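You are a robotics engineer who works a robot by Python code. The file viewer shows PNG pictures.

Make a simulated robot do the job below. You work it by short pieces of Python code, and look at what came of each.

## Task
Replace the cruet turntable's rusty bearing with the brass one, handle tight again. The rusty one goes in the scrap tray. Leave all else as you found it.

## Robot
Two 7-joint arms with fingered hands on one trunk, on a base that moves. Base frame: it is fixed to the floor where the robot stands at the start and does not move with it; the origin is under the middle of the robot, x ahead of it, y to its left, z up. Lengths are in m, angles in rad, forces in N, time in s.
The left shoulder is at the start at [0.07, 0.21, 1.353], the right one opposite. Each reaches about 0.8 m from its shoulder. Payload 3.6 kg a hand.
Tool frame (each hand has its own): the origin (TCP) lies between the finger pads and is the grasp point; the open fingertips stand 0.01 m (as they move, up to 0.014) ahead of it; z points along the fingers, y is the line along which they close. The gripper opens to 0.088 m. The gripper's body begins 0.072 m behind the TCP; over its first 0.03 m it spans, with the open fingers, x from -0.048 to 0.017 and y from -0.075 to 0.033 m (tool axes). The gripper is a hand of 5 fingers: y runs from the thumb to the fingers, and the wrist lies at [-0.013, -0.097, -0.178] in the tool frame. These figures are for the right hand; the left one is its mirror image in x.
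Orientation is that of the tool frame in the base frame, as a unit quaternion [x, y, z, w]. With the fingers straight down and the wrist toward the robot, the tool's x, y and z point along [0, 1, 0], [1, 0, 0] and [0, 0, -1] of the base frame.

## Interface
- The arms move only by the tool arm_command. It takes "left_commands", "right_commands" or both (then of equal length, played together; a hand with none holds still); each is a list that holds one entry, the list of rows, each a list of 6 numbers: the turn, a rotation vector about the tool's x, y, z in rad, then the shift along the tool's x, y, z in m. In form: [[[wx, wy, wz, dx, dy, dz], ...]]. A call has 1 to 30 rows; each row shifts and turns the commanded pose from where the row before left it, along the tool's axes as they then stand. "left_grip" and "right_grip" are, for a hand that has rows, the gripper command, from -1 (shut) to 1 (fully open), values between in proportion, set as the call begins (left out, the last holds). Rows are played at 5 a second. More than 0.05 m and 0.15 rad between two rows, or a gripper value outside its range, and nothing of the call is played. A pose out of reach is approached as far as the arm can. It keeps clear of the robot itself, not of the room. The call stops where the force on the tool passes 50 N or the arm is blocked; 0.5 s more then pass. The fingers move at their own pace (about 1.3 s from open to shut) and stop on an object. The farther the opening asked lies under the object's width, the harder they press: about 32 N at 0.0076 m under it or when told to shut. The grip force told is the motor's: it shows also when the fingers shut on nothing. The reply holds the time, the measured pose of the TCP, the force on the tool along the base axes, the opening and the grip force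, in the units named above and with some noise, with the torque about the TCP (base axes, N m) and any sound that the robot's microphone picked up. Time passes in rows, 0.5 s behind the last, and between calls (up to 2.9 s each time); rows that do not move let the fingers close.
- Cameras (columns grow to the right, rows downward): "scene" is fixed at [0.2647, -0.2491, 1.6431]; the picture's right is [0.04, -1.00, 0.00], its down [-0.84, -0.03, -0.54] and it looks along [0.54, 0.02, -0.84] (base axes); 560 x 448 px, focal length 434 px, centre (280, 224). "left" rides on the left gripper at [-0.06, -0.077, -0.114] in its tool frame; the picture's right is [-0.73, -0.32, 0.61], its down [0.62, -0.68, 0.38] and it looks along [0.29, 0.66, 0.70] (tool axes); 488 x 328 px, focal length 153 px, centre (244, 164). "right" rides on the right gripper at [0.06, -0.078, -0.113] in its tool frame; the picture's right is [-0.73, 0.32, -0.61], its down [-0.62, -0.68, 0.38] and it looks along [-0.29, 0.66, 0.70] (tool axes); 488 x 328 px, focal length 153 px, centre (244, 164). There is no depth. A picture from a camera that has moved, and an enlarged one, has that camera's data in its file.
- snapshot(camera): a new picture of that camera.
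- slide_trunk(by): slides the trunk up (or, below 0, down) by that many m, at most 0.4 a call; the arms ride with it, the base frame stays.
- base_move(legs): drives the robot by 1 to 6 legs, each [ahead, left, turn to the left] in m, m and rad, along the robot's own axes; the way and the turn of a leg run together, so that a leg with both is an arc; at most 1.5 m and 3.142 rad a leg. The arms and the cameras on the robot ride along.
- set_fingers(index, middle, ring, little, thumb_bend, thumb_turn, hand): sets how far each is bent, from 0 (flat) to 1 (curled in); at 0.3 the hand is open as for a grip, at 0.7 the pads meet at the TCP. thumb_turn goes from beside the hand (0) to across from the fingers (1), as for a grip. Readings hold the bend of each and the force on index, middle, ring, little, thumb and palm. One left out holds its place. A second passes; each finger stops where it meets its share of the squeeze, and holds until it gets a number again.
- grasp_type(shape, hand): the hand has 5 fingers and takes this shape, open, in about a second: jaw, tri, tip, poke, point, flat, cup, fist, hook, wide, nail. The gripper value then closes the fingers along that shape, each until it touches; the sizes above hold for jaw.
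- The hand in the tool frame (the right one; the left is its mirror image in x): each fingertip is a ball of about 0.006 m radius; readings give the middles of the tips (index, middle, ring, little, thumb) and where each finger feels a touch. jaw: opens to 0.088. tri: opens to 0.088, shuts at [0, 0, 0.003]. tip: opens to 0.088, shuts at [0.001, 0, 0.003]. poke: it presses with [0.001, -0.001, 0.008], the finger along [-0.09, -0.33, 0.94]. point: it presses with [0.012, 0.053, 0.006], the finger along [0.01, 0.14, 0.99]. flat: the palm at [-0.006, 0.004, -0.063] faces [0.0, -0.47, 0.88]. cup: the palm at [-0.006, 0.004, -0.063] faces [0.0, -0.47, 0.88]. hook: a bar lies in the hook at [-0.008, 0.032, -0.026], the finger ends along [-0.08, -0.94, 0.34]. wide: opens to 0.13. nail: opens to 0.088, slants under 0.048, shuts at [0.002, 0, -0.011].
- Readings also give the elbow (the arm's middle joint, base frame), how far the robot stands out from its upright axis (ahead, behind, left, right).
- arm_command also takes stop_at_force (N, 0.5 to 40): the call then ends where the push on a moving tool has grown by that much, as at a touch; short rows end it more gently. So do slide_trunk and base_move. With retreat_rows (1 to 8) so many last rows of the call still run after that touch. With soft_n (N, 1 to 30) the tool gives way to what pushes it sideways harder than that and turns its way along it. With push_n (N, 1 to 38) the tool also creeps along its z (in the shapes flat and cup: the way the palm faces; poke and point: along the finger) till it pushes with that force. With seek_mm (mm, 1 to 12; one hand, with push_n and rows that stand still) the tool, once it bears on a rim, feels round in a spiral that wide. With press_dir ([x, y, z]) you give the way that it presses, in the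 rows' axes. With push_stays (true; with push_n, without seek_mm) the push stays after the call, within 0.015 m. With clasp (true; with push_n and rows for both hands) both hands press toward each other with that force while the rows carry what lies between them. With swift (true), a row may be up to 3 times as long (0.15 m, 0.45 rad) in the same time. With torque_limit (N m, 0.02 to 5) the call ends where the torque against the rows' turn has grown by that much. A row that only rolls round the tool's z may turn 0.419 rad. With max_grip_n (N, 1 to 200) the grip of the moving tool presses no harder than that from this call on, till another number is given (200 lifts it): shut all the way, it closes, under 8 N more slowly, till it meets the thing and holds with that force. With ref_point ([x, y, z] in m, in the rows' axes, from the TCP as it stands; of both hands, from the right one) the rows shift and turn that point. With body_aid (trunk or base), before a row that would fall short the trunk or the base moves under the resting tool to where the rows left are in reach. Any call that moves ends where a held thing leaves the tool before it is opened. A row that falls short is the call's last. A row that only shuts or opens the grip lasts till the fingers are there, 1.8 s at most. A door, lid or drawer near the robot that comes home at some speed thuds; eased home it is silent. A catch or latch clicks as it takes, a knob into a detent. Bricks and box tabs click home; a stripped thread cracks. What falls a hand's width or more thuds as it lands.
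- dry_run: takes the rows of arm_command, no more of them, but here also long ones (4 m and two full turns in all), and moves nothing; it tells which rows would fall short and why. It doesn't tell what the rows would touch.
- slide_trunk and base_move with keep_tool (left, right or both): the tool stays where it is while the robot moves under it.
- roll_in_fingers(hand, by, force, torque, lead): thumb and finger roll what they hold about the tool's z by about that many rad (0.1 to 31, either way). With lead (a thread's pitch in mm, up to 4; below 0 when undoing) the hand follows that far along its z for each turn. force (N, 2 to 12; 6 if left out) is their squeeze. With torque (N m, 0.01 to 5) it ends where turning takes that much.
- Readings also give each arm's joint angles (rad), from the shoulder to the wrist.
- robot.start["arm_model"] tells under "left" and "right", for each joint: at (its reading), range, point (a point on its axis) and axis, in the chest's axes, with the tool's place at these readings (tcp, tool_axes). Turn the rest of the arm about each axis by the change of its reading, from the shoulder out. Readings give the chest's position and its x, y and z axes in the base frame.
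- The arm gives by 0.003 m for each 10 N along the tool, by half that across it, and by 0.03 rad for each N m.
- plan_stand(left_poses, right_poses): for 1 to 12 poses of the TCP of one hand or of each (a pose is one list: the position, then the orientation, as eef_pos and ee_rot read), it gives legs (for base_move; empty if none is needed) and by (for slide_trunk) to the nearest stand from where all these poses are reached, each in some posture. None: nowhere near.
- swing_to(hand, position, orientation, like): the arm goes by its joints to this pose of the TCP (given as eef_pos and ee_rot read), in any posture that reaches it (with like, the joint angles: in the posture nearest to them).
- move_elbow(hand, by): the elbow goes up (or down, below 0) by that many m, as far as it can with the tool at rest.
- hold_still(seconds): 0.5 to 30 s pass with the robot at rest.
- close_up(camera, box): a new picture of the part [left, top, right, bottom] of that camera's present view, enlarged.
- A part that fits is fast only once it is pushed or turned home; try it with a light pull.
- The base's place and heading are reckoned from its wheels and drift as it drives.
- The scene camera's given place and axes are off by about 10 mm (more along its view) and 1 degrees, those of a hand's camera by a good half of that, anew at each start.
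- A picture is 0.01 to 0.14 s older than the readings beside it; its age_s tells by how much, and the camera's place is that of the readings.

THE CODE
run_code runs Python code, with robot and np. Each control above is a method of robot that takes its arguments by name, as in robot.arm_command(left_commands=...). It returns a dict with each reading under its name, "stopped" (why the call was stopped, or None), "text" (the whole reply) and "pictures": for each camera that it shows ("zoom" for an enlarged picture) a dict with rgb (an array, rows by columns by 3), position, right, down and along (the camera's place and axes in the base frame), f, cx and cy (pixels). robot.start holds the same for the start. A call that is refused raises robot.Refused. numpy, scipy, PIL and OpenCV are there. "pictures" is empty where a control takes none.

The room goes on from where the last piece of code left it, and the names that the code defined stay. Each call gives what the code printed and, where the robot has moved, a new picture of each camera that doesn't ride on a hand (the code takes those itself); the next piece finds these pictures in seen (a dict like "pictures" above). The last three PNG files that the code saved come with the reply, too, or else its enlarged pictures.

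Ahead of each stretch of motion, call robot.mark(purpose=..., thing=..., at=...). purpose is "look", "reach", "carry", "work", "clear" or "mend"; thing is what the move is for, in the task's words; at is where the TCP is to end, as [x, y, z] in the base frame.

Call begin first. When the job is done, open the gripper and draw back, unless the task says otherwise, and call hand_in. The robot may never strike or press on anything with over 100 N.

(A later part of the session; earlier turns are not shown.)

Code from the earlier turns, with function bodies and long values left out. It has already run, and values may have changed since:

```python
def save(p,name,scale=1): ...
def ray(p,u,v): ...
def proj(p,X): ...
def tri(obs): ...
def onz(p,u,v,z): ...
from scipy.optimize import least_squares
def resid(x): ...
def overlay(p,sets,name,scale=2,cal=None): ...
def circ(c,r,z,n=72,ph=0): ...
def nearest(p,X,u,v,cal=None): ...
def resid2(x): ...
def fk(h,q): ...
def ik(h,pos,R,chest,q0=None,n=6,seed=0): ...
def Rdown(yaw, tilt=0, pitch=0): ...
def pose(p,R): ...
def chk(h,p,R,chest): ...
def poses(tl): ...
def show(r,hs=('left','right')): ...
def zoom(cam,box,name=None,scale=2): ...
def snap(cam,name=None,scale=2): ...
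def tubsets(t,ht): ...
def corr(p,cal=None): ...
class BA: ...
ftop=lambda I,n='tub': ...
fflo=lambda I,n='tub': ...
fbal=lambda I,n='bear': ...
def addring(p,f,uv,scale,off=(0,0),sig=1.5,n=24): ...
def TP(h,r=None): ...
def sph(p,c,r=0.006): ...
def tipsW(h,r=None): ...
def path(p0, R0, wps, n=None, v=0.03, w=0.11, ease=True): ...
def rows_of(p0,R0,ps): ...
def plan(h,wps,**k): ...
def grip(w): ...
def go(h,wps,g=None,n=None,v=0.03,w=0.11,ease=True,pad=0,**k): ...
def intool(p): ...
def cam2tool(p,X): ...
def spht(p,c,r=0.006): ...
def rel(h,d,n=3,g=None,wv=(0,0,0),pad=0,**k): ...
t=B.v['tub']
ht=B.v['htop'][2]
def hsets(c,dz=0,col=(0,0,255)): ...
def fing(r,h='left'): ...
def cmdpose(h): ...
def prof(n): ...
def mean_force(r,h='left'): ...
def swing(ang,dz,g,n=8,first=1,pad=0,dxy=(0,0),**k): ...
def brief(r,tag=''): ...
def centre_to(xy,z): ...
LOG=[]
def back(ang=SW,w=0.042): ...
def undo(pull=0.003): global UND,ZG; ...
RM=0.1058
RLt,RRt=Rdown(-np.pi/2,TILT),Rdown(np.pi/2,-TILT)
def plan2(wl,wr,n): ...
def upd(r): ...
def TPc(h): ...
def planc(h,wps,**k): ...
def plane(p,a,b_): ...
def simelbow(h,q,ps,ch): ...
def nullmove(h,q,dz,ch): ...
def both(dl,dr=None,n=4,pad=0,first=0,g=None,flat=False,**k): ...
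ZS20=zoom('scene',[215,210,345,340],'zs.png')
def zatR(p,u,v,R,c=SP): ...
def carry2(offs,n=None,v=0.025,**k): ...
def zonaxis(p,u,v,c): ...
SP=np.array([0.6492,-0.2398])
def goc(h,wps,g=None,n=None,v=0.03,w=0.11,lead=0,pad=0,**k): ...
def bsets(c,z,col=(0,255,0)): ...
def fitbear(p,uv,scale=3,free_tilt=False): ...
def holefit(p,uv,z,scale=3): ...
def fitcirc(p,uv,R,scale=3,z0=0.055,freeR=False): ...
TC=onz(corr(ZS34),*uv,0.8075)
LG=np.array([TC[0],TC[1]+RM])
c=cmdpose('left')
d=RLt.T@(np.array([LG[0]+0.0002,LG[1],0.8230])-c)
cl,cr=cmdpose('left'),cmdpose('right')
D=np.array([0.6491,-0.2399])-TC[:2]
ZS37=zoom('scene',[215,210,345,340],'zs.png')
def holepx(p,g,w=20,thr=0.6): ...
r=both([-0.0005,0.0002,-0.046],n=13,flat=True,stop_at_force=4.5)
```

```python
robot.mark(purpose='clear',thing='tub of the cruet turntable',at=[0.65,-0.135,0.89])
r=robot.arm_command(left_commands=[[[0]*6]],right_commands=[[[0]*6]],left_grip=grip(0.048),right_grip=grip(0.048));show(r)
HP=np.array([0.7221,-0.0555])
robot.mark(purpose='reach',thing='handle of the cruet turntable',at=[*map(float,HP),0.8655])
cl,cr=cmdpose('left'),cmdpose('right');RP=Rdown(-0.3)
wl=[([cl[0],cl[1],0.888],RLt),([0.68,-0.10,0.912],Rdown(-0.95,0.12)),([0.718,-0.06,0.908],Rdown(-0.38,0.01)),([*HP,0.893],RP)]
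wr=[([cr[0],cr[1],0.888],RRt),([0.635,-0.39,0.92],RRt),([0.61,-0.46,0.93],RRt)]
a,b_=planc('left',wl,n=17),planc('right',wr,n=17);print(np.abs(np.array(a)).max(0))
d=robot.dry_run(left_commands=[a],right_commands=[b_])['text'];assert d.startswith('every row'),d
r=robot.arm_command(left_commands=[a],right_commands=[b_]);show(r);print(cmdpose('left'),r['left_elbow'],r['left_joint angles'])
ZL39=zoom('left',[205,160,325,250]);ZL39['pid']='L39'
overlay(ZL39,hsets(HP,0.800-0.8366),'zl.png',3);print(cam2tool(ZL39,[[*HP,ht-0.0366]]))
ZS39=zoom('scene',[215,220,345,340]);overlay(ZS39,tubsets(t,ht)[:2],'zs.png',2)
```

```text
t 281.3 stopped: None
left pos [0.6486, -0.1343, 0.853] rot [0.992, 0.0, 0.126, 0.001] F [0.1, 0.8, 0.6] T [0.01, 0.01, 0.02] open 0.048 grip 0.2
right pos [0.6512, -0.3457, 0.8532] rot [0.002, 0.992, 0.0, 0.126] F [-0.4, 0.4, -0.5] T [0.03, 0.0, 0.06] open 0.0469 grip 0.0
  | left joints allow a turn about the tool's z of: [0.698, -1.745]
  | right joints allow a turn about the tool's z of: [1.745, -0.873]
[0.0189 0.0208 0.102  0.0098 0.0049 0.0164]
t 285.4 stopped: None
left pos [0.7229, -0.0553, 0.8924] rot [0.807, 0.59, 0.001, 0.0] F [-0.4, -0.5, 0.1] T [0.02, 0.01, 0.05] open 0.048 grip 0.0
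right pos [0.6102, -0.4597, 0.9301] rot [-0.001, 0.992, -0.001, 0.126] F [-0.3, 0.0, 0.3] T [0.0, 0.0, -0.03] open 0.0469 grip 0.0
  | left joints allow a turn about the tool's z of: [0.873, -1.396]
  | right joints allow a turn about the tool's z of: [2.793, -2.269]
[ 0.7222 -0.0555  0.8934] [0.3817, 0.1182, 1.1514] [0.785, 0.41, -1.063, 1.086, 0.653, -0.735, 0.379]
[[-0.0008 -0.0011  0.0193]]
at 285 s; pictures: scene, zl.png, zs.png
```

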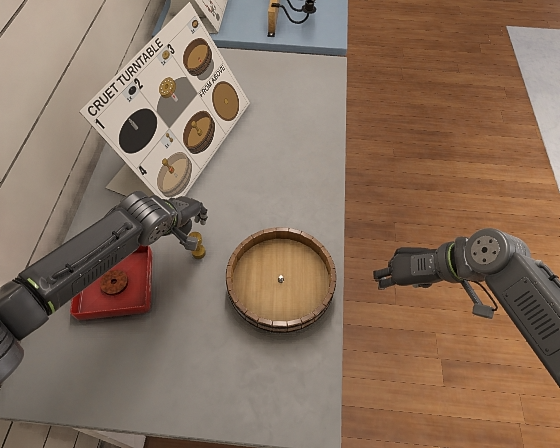

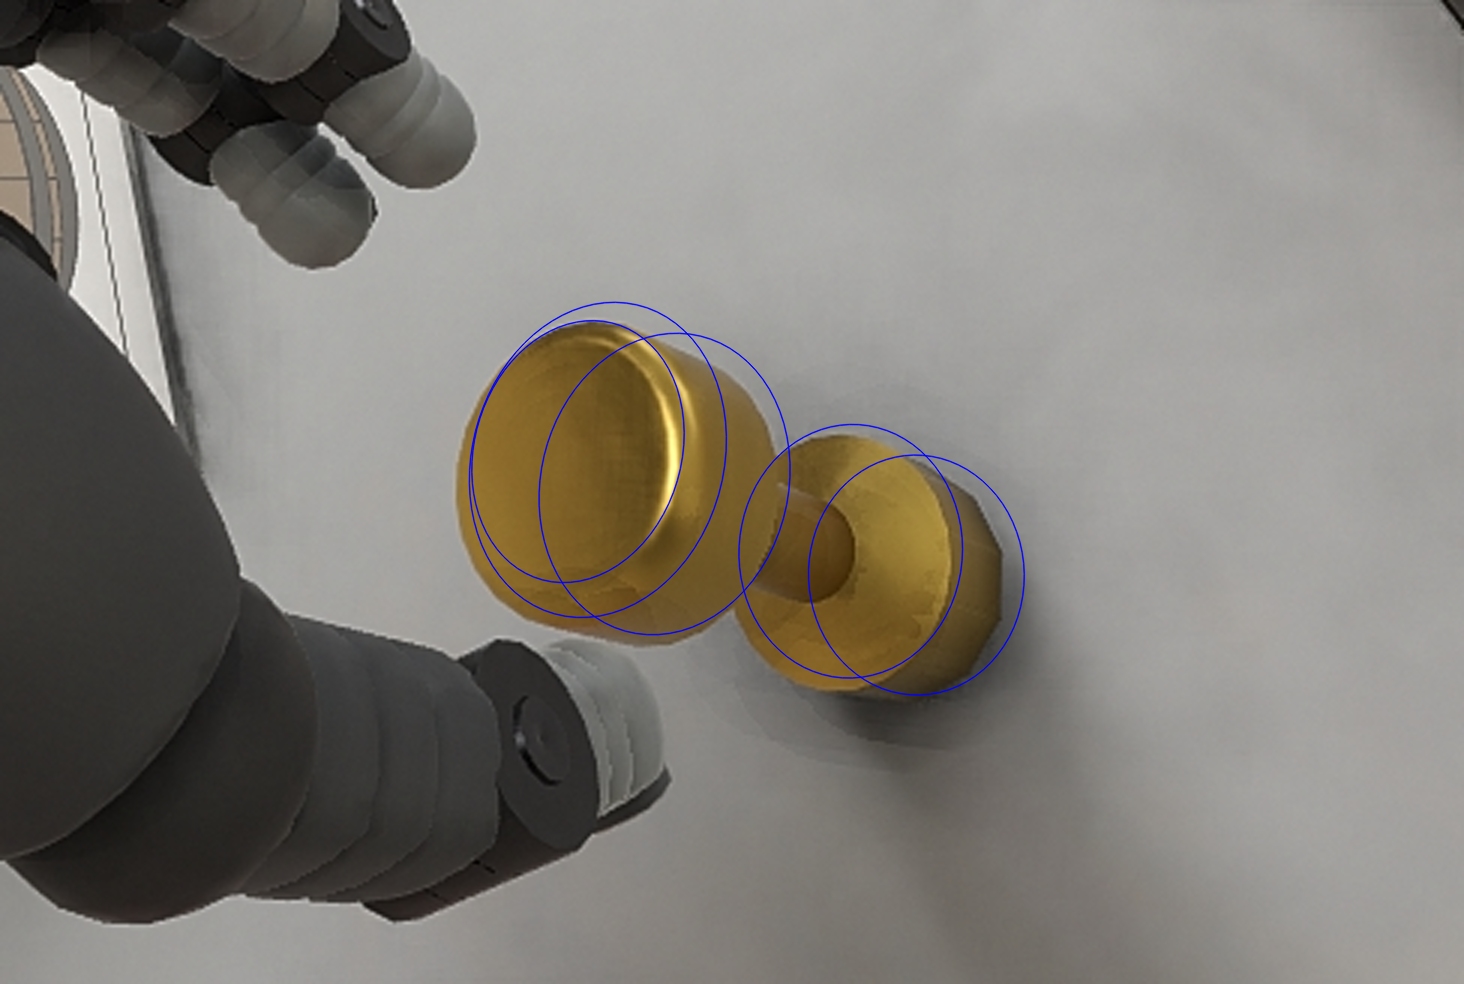

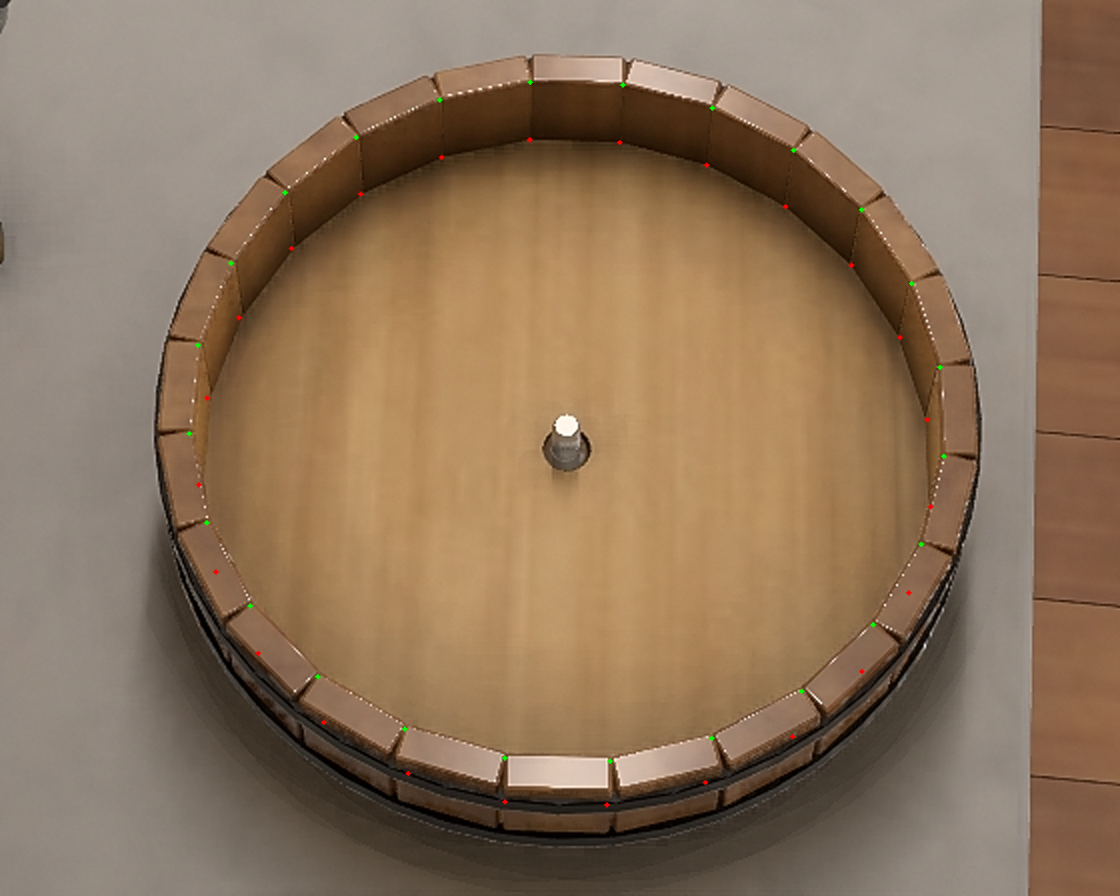

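```python
r=rel('left',[0.0002,-0.0015,0.0272],n=4,g=grip(0.040));fing(r)
r=robot.arm_command(left_commands=[[[0]*6]*4],left_grip=-1,max_grip_n=11);show(r,('left',));fing(r);HG=cmdpose('left');print(HG)
ZL40=zoom('left',[205,160,305,240],'zl.png',3)
```

```text
t 286.6 stopped: None
left pos [0.7209, -0.0561, 0.8656] rot [0.807, 0.59, 0.001, 0.0] F [0.6, -0.6, 0.5] T [0.0, 0.04, 0.0] open 0.0392 grip 0.0
  | left joints allow a turn about the tool's z of: [0.175, -1.222]
  tips [[-0.0068, 0.0264, 0.0042], [0.0064, 0.0263, 0.004], [0.0212, -0.0056, -0.0467], [0.0296, -0.0071, -0.0524], [-0.0004, -0.0265, 0.0022]] ff [0.0, 0.1, 0.0, 0.1, 0.0, 0.0] []
t 289.5 stopped: None
left pos [0.7209, -0.0557, 0.8655] rot [0.807, 0.59, 0.001, 0.0] F [-0.3, -0.6, -0.4] T [-0.03, -0.02, 0.03] open 0.0222 grip 11.1
  | left joints allow a turn about the tool's z of: [0.175, -1.222]
  tips [[-0.0077, 0.0157, 0.0038], [0.0073, 0.017, 0.0031], [0.021, -0.0042, -0.0551], [0.0309, -0.0047, -0.0589], [-0.0001, -0.0194, 0.0014]] ff [5.1, 4.4, 0.0, 0.1, 9.5, 0.0] ['left_mean force: [0.2, -0.33, 0.09]', 'left_touch: [[-0.0061, 0.0123, 0.005], [0.0061, 0.0136, 0.0028], -, -, [0.0004, -0.0147, 0.0019]]']
[ 0.7211 -0.0547  0.8658]
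at 290 s; pictures: scene, zl.png
```

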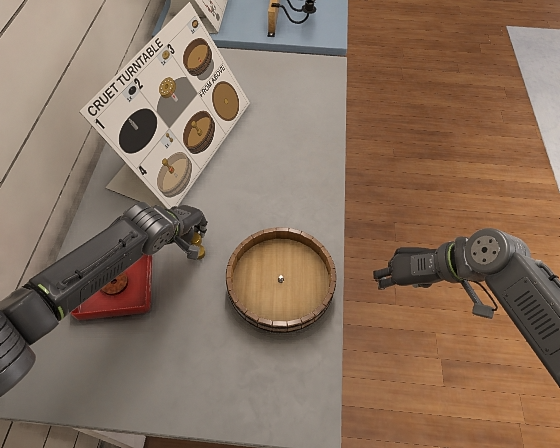

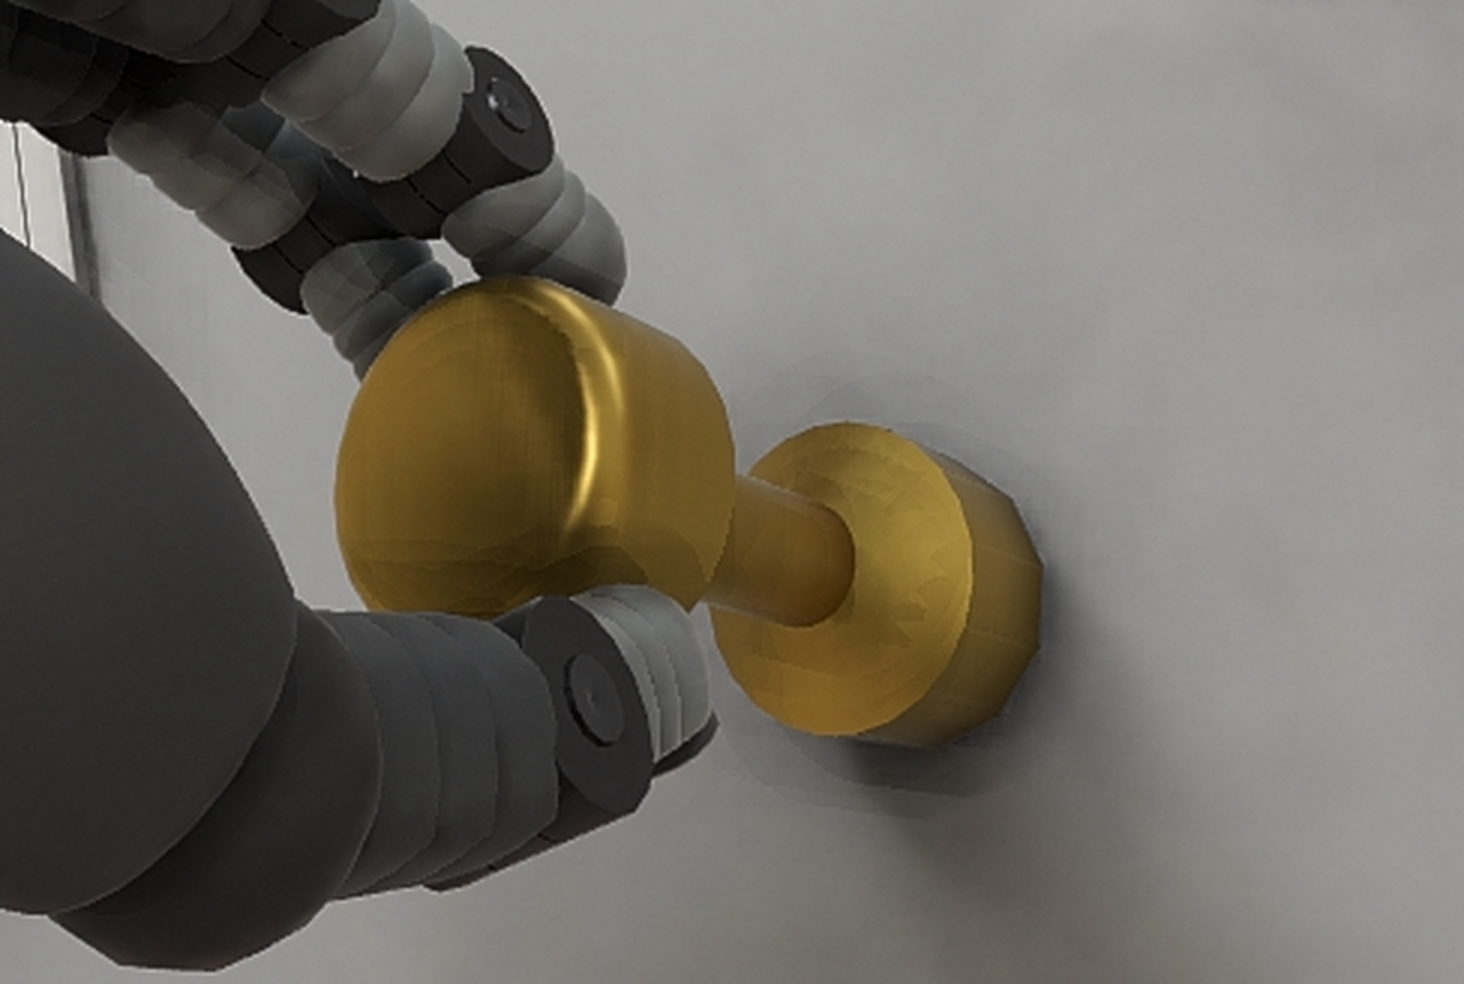

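```python
robot.mark(purpose='carry',thing='handle of the cruet turntable',at=[*map(float,SP),0.909])
RI=Rdown(0.2);c=cmdpose('left');tg=np.array([0.6494,-0.2396])
r=goc('left',[([c[0]-0.001,c[1]-0.002,0.915],RP),([0.70,-0.105,0.955],Rdown(-0.15)),([0.657,-0.22,0.955],Rdown(0.16)),([*tg,0.94],RI),([*tg,0.928],RI)],v=0.022,pad=1);fing(r)
ZL41=zoom('left',[205,160,305,240],'zl.png',3);ZL41['pid']='L41'
R41=snap('right');g=proj(corr(R41),[*SP,0.875]);print(g)
ZR41=zoom('right',[g[0]-41,g[1]-28,g[0]+41,g[1]+28],'zr.png',3);ZR41['pid']='R41'
ZS41=zoom('scene',[245,245,315,305],'zs.png')
```

```text
t 293.2 stopped: None
left pos [0.6494, -0.2408, 0.9279] rot [0.63, 0.776, 0.001, 0.0] F [0.2, -0.2, -1.7] T [-0.01, 0.01, -0.02] open 0.0233 grip 10.9
  | left joints allow a turn about the tool's z of: [1.92, 0.0]
  cmd [ 0.6502 -0.2401  0.9278] elbow [0.3784, -0.0093, 1.1277] rot err [ 0.0015 -0.0013  0.0069]
  tips [[-0.0071, 0.0162, 0.0025], [0.0073, 0.017, 0.0031], [0.021, -0.0042, -0.0551], [0.0309, -0.0047, -0.0589], [-0.0001, -0.0194, 0.0014]] ff [5.9, 4.7, 0.0, 0.0, 10.1, 0.0] ['left_touch: [[-0.0043, 0.0123, 0.0036], [0.0057, 0.014, 0.0032], -, -, [0.0004, -0.0149, 0.0014]]']
[265.6945 130.9107]
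at 293 s; pictures: scene, zl.png, zr.png, zs.png
```

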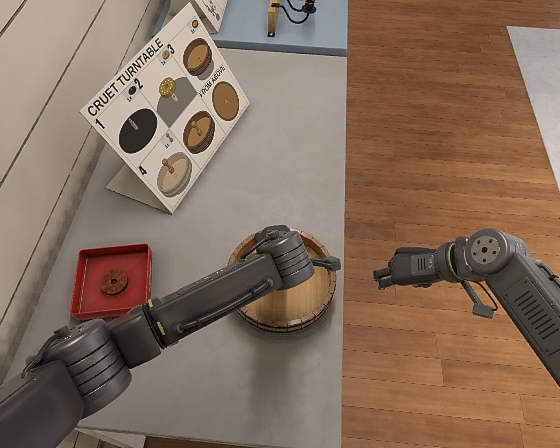

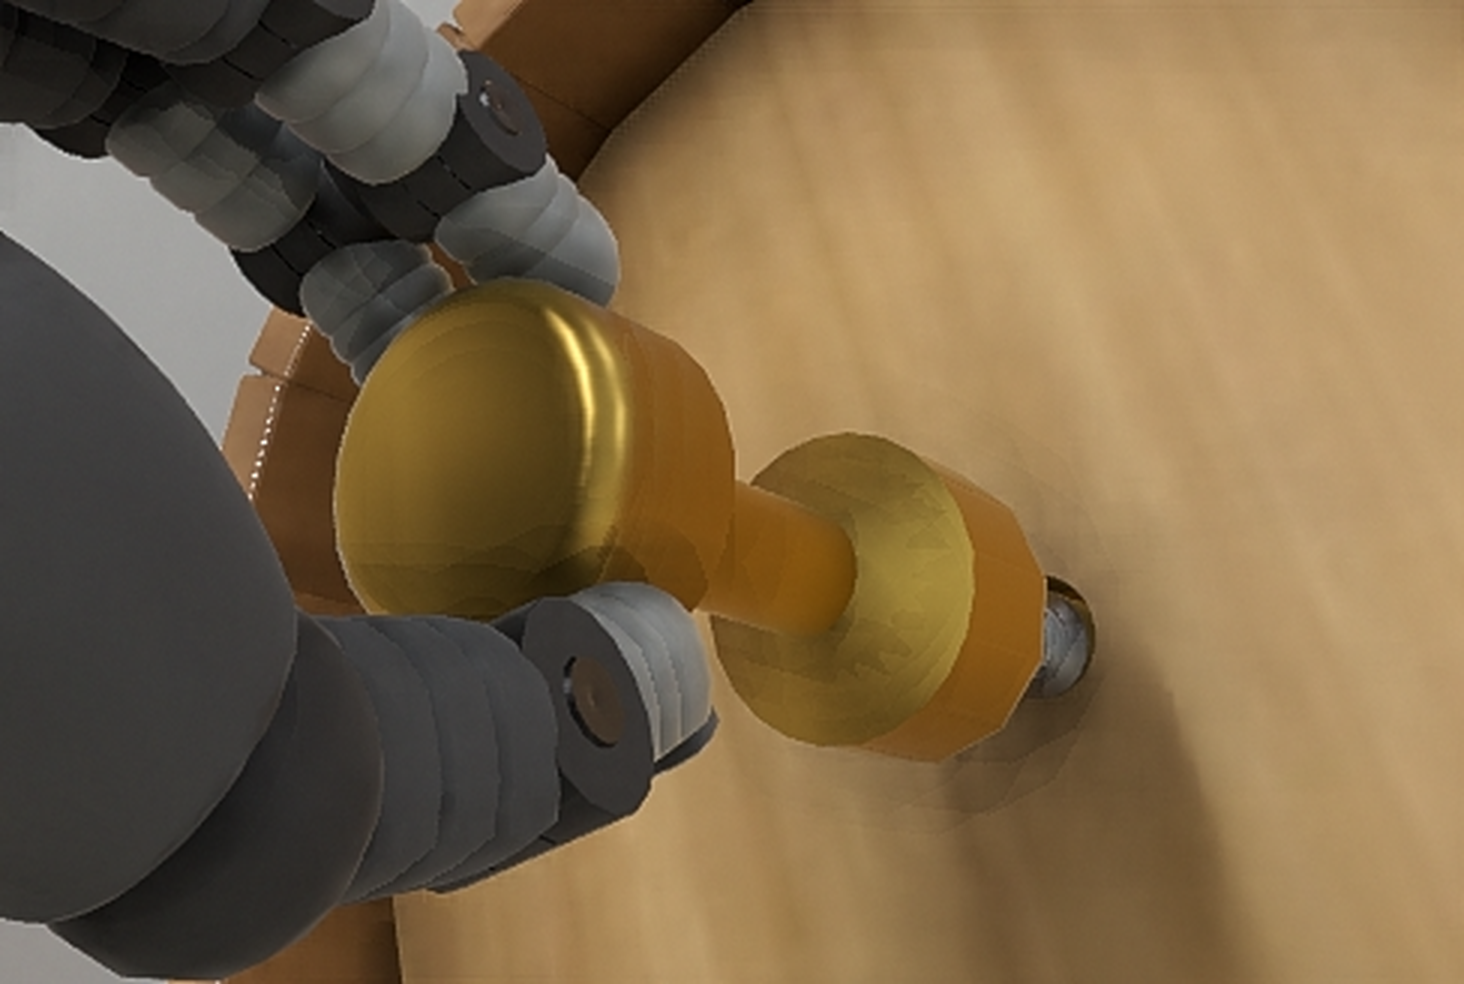

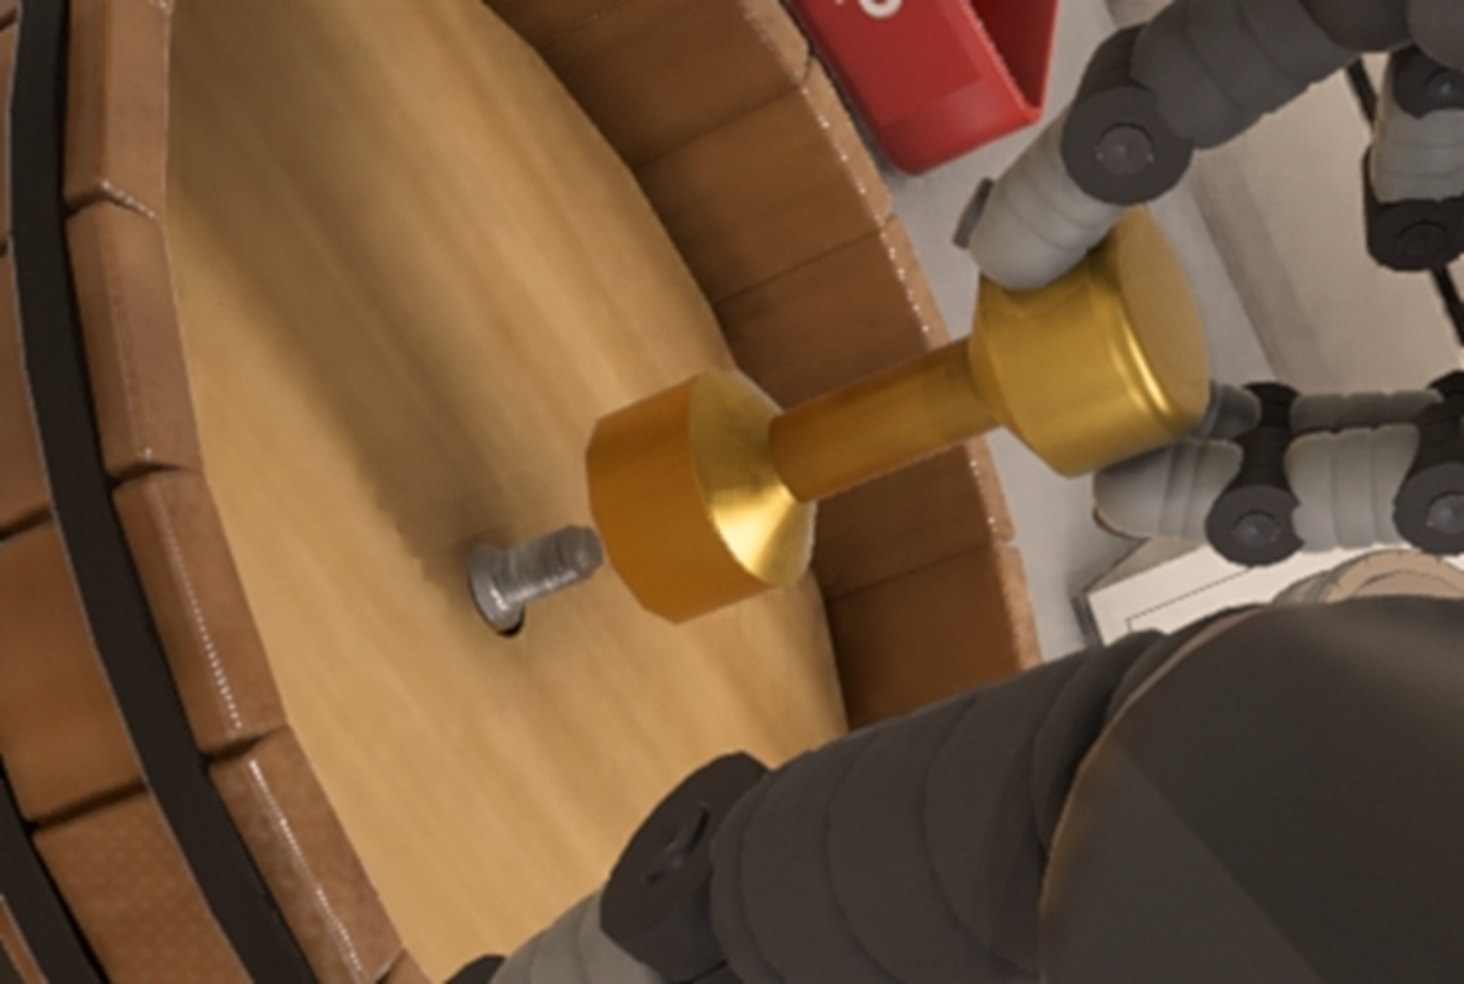

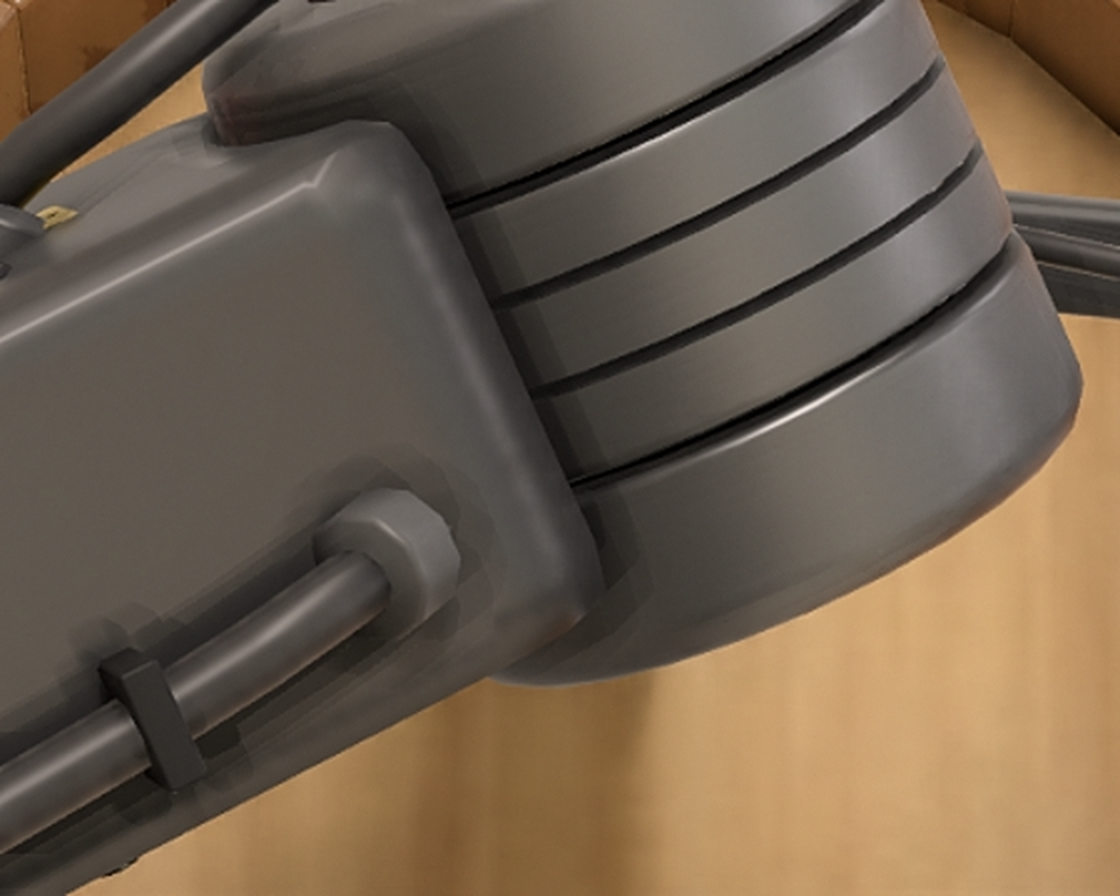

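```python
def az(p,pts,scale=3):
    q=corr(p);return np.mean([np.arctan2(*ray(q,u/scale,v/scale)[1][[1,0]]) for u,v in pts])
def mid(p,a,b_,scale=3): return (az(p,a,scale)+az(p,b_,scale))/2,abs(az(p,a,scale)-az(p,b_,scale))
dR=np.linalg.norm(corr(ZR41)['position'][:2]-SP);dL=np.linalg.norm(corr(ZL41)['position'][:2]-SP)
s_=mid(ZR41,[(540,538),(568,527)],[(532,600),(585,578)]);c_=mid(ZR41,[(603,418),(695,376)],[(680,622),(765,587)]);m_=mid(ZR41,[(785,412),(965,338)],[(805,500),(1000,427)])
print('right: dist',dR,'az',s_[0],'widths',s_[1]*dR,c_[1]*dR,m_[1]*dR,'offset collar, stem (left +)',(c_[0]-s_[0])*dR,(m_[0]-s_[0])*dR)
ZL42=zoom('left',[250,190,290,228],'zl.png',3);ZL42['pid']='L41'
q=corr(ZL42);
```

```text
right: dist 0.3254491237284344 az 1.1569400025379046 widths 0.007285660492016125 0.028532026994801445 0.011376618926124949 offset collar, stem (left +) 0.0009097858004985393 0.0009736109849952335
at 293 s; pictures: zl.png
```

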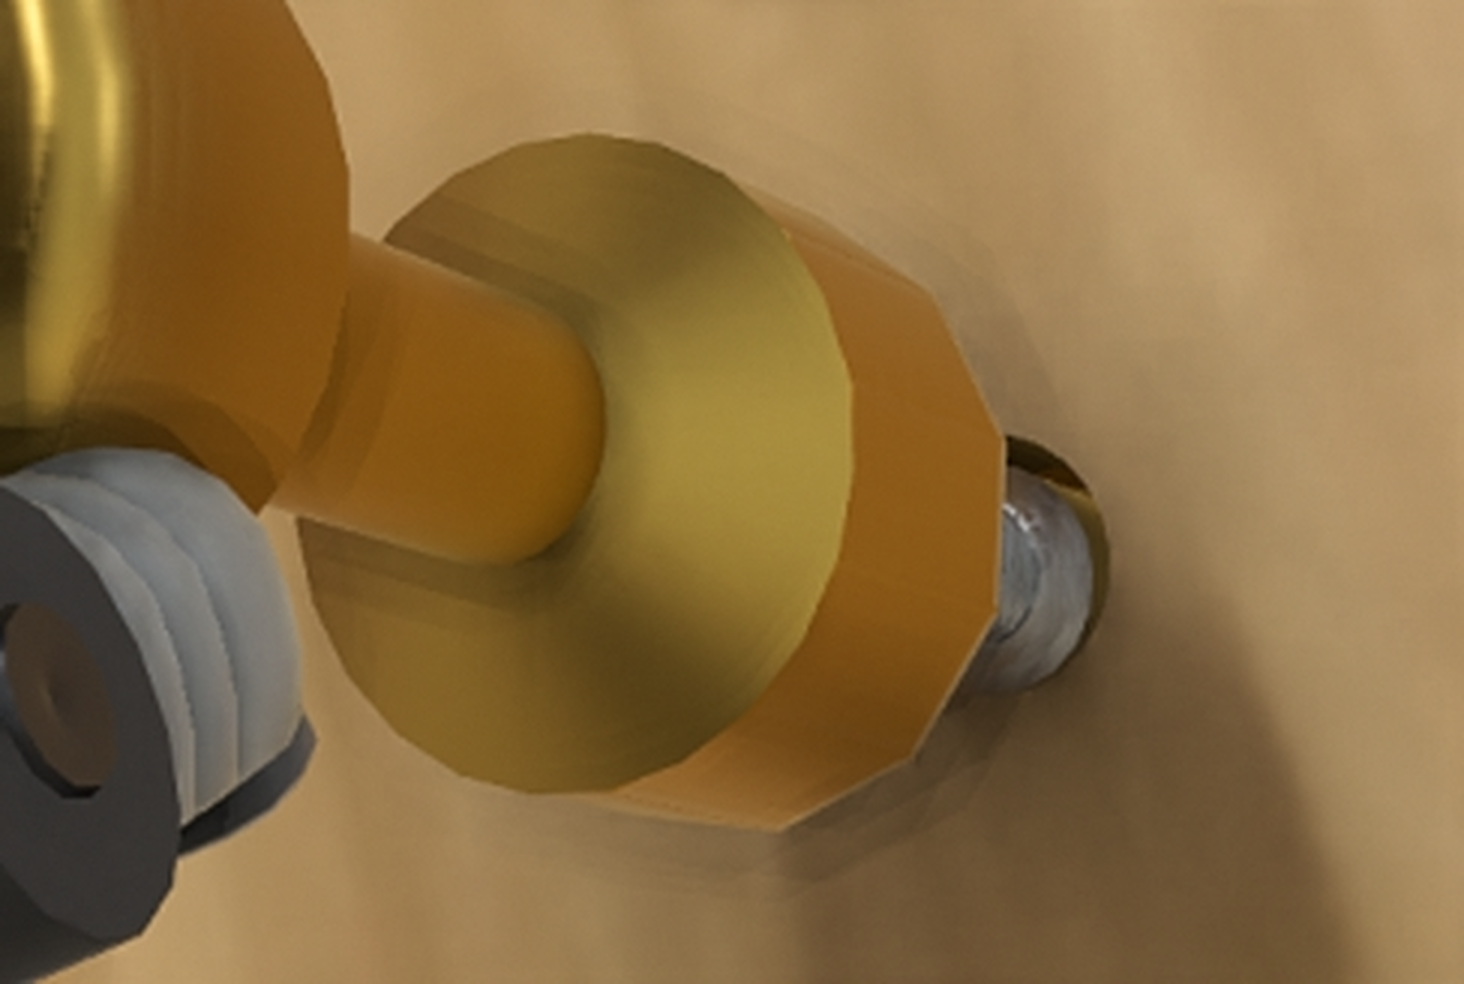

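```python
def fitc2(p,uv,z=None,R=None,scale=3):
    q=corr(intool(p))
    def f(x):
        zz=z if z is not None else x[2];RR=R if R is not None else x[2]
        P=np.array([(lambda o,d:o+d*(zz-o[2])/d[2])(*ray(q,u/scale,v/scale)) for u,v in uv]);return np.linalg.norm(P[:,:2]-x[:2],axis=1)-RR
    s=least_squares(f,[0,0,0.05 if z is None else 0.01]);return s.x.round(4),round(s.fun.std(),5)
col=[(590,133),(657,142),(722,173),(780,225),(826,298),(852,385),(852,480),(838,570),(803,652),(748,722),(682,770),(605,793),(530,793),(460,773),(395,733),(340,668),(310,595),(300,520),(385,238),(445,183),(510,150)]
bot=[(930,290),(1005,438),(997,605),(915,758),(780,830)]
sh=[(1008,466),(1050,482),(1080,520),(1092,570),(1085,620),(1060,668),(1020,690),(975,692)]
for z in (0.047,0.049,0.051): print('collar top',z,fitc2(ZL42,col,z=z))
for z in (0.064,0.0655,0.067): print('collar bottom',z,fitc2(ZL42,bot,z=z))
for z in (0.091,0.0925,0.094): print('shaft',z,fitc2(ZL42,sh,z=z))
# standing on the table, and on the thread, for comparison
print('table',fitc2(ZL40,[(1012,497),(1043,565),(1040,645),(1000,715),(937,745)],z=0.0655))
print('thread',fitc2(LOG[-4][3],[(1049,503),(1077,562),(1080,640),(1047,717),(985,757)],z=0.0695))
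p,R=TP('left');print('axis in tool by readings',R.T@(np.r_[SP,0.8356]-cmdpose('left')))
```

```text
collar top 0.047 (array([ 0.0007, -0.0024,  0.0147]), np.float64(0.0001))
collar top 0.049 (array([ 0.0016, -0.0014,  0.0149]), np.float64(0.0001))
collar top 0.051 (array([ 0.0024, -0.0005,  0.0151]), np.float64(0.00011))
collar bottom 0.064 (array([ 0.0014, -0.0016,  0.0148]), np.float64(7e-05))
collar bottom 0.0655 (array([ 0.0019, -0.001 ,  0.0149]), np.float64(7e-05))
collar bottom 0.067 (array([ 0.0025, -0.0003,  0.015 ]), np.float64(7e-05))
shaft 0.091 (array([ 0.0002, -0.0011,  0.0059]), np.float64(8e-05))
shaft 0.0925 (array([ 0.0007, -0.0005,  0.006 ]), np.float64(8e-05))
shaft 0.094 (array([0.0011, 0.0001, 0.006 ]), np.float64(8e-05))
table (array([0.0011, 0.0002, 0.0146]), np.float64(0.00011))
thread (array([ 0.0003, -0.0005,  0.0156]), np.float64(0.00013))
axis in tool by readings [ 0.0004 -0.0011  0.0922]
at 293 s; pictures: scene
```

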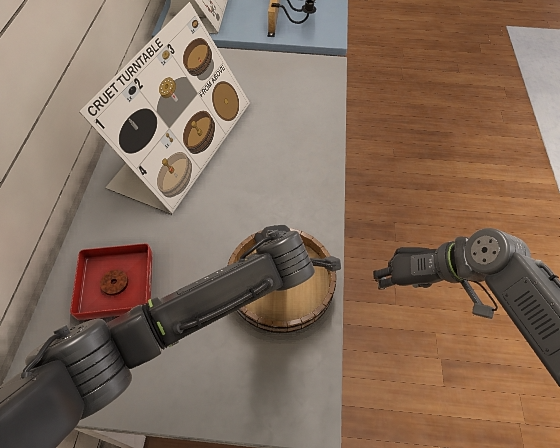

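```python
s3=2/3
zs=[zonaxis(ZR41,u*s3,v*s3,SP)[2] for u,v in[(497,588),(588,548),(639,521),(748,478),(1168,318)]];print('shaft rim, stud top, collar bottom, collar top, knob top',zs)
print('collar bottom front edge',[zatR(ZR41,u*s3,v*s3,0.0148) for u,v in[(587,460),(592,512),(612,565),(645,608)]])
print('collar top front edge',[zatR(ZR41,u*s3,v*s3,0.0148) for u,v in[(688,440),(702,497),(730,548)]])
print('shaft front edge',[zatR(ZR41,u*s3,v*s3,0.006) for u,v in[(472,570),(476,595),(490,620)]])
```

```text
shaft rim, stud top, collar bottom, collar top, knob top [np.float64(0.8376), np.float64(0.8531), np.float64(0.8617), np.float64(0.8784), np.float64(0.9349)]
collar bottom front edge [np.float64(0.8631), np.float64(0.8632), np.float64(0.8633), np.float64(0.8637)]
collar top front edge [np.float64(0.8784), np.float64(0.8786), np.float64(0.879)]
shaft front edge [np.float64(0.838), np.float64(0.8377), np.float64(0.8373)]
at 293 s; pictures: none, as the robot has not moved
```

```python
rows=[[0,0,0,-0.001,-0.0002,0.002],[0,0,0,-0.0008,-0.0001,0.002]]+[[0,0,0,0,0,0.002]]*10
r=robot.arm_command(left_commands=[rows],stop_at_force=3.5);show(r,('left',));fing(r);print(cmdpose('left'))
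ZL43=zoom('left',[205,160,305,240],'zl.png',3);ZL43['pid']='L43'
BOXR=[g[0]-41,g[1]-28,g[0]+41,g[1]+28]
ZR43=zoom('right',BOXR,'zr.png',3);ZR43['pid']='R43'
```

```text
t 296.0 stopped: stopped in row 12 (left hand): the force on the tool changed by as much as was asked; the commanded pose now lies on the row's line, as far along as the tool got
left pos [0.6502, -0.2421, 0.9107] rot [0.63, 0.776, 0.0, 0.0] F [0.2, -0.1, -1.1] T [-0.01, 0.05, 0.05] open 0.0234 grip 11.1
  | left joints allow a turn about the tool's z of: [1.92, -0.175]
  | stopped in row 12 (left hand): the force on the tool changed by as much as was asked; the commanded pose now lies on the row's line, as far along as the tool got
  tips [[-0.0069, 0.0152, 0.0028], [0.0068, 0.0172, 0.0028], [0.021, -0.0042, -0.0551], [0.0309, -0.0047, -0.0589], [-0.0002, -0.0203, 0.0024]] ff [5.2, 5.6, 0.0, 0.1, 10.5, 0.0] ['left_touch: [[-0.0051, 0.0117, 0.0031], [0.0059, 0.0122, 0.003], -, -, [-0.0009, -0.0158, 0.0023]]']
[ 0.6505 -0.2422  0.91  ]
at 296 s; pictures: scene, zl.png, zr.png
```

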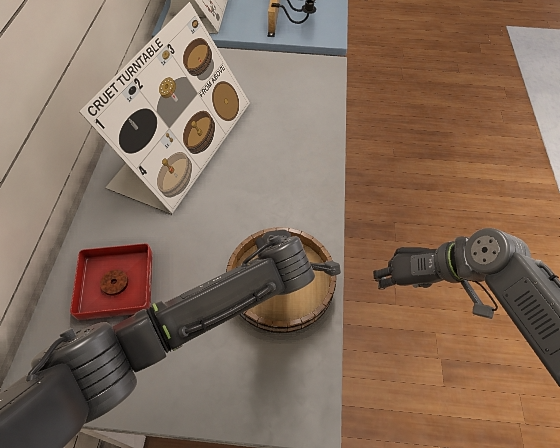

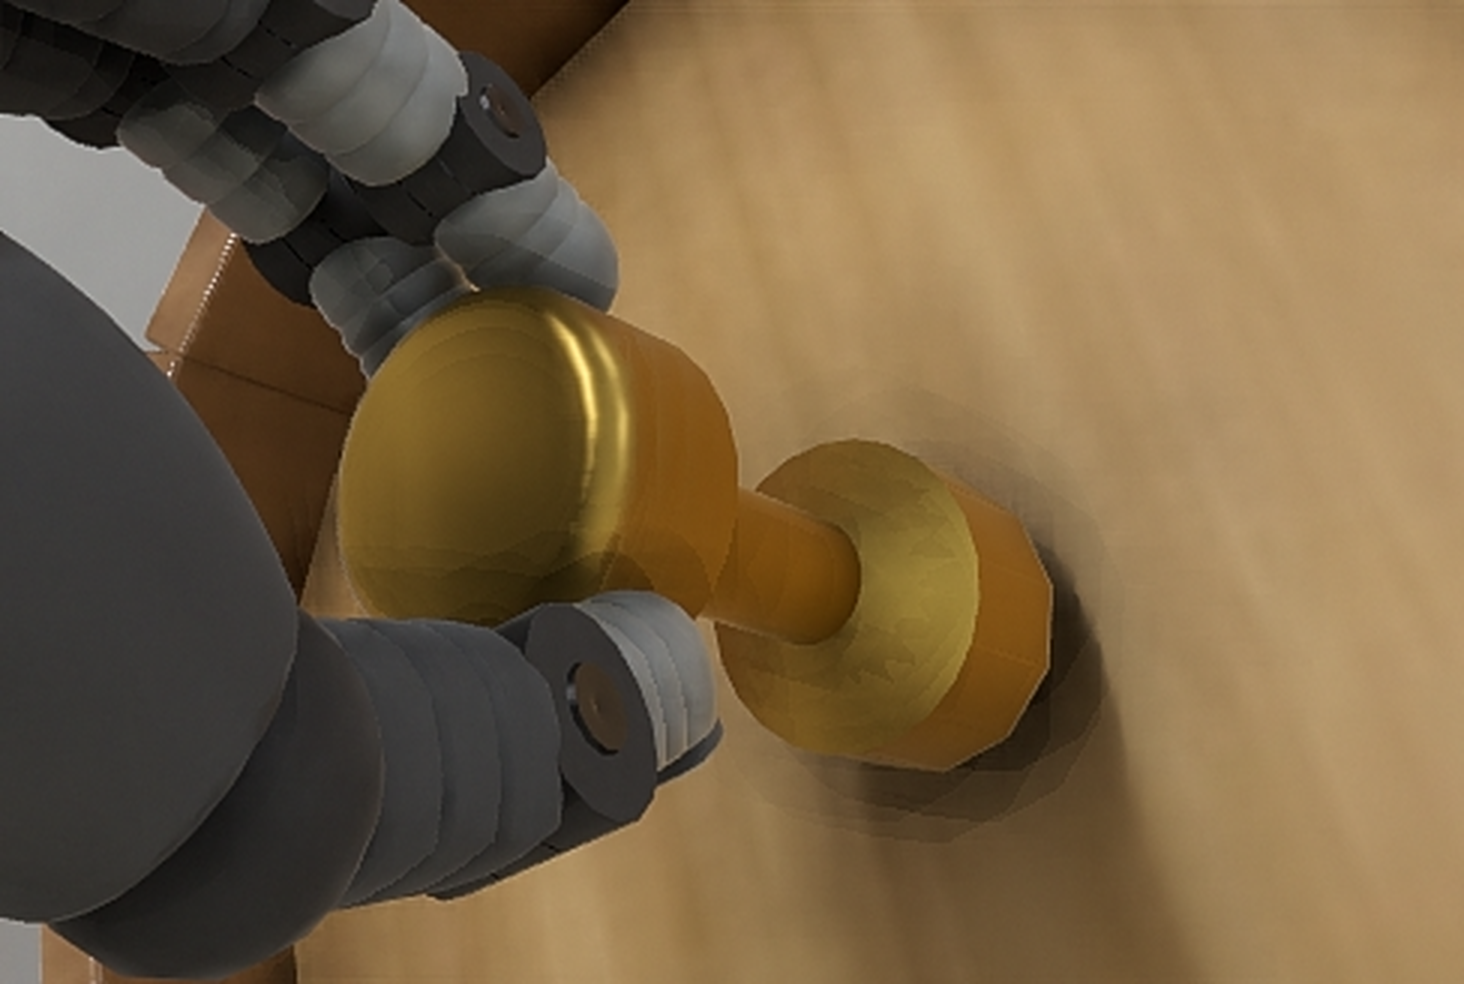

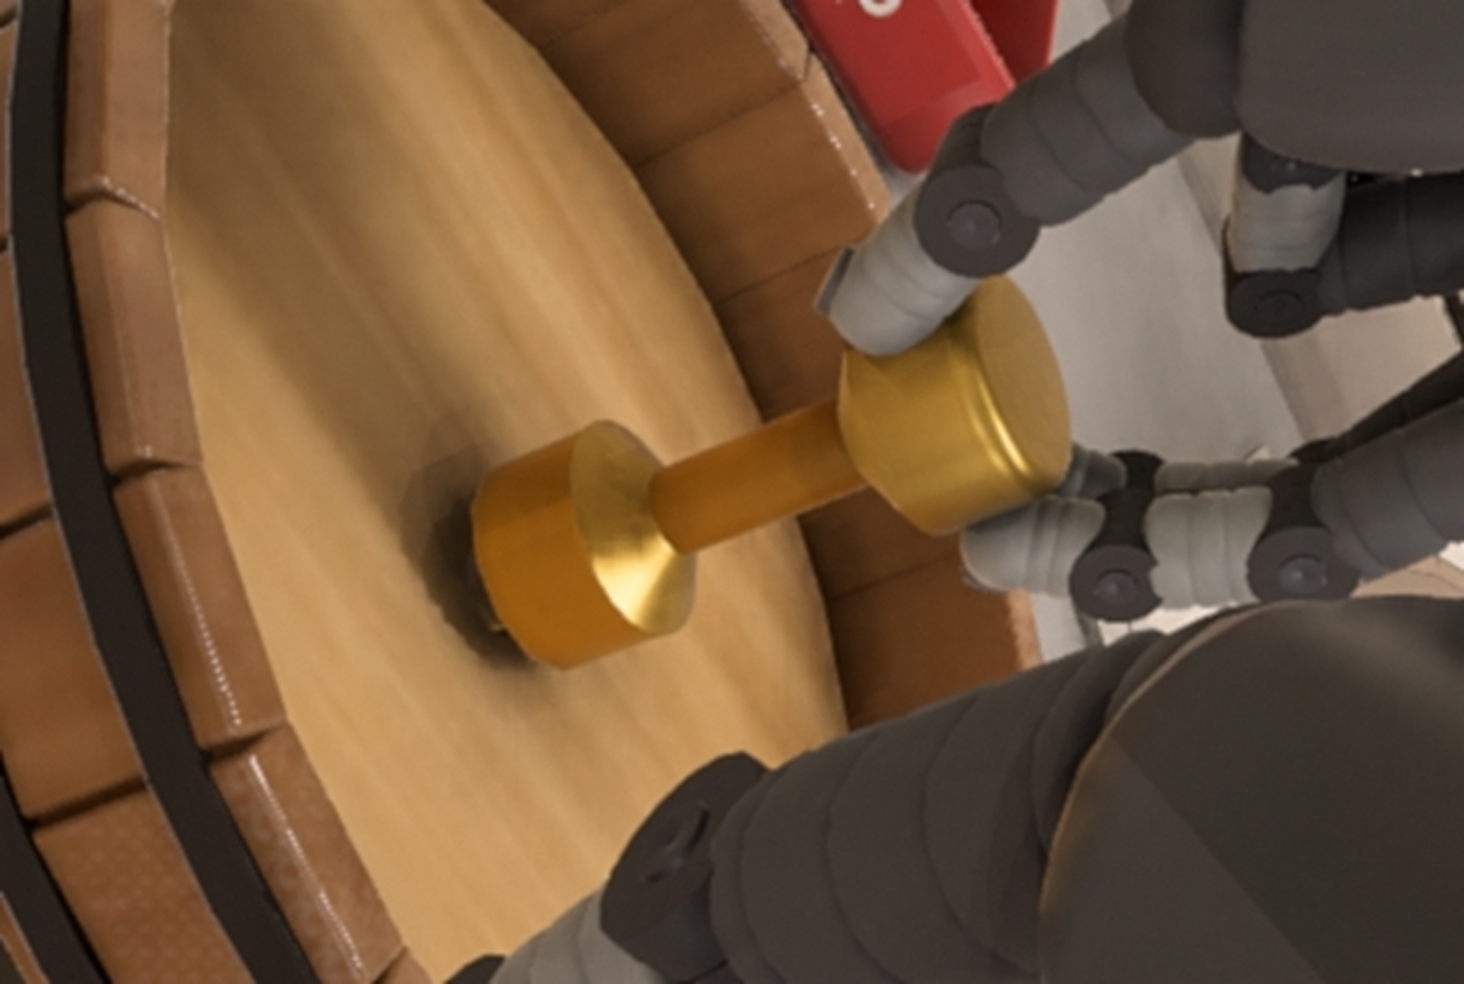

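```python
robot.mark(purpose='work',thing='handle of the cruet turntable (screw on)',at=[*map(float,SP),0.905])
rows=[[0,0,0,0,0,0.0015]]+[[0,0,float(1.7*q),0,0,float(0.0008*q)] for q in prof(10)]+[[0]*6]*2
r=upd(robot.arm_command(left_commands=[rows],ref_point=[0.0008,-0.0014,0.0],torque_limit=0.2,max_grip_n=10));brief(r,'screw');print(cmdpose('left'));show(r,())
def hz(p):  # height of the collar's top edge in the right camera, by eye later
    return p
ZR44=zoom('right',BOXR,'zr.png',3);ZR44['pid']='R44'
ZL44=zoom('left',[205,160,305,240],'zl.png',3)
```

```text
screw t 298.8 None p [ 0.648  -0.2424  0.9102] yaw -1.50 F [-4.83  2.66  3.  ] Tz 0.02 op 0.0238 ['left_touch: [[-0.0054, 0.0109, 0.0027], [0.0058, 0.0121, 0.0032], -, -, [-0.0008, -0.0175, 0.0021]]']
[ 0.6482 -0.2429  0.9079]
t 298.8 stopped: None
  | left joints allow a turn about the tool's z of: [0.175, -1.92]
at 299 s; pictures: scene, zr.png, zl.png
```

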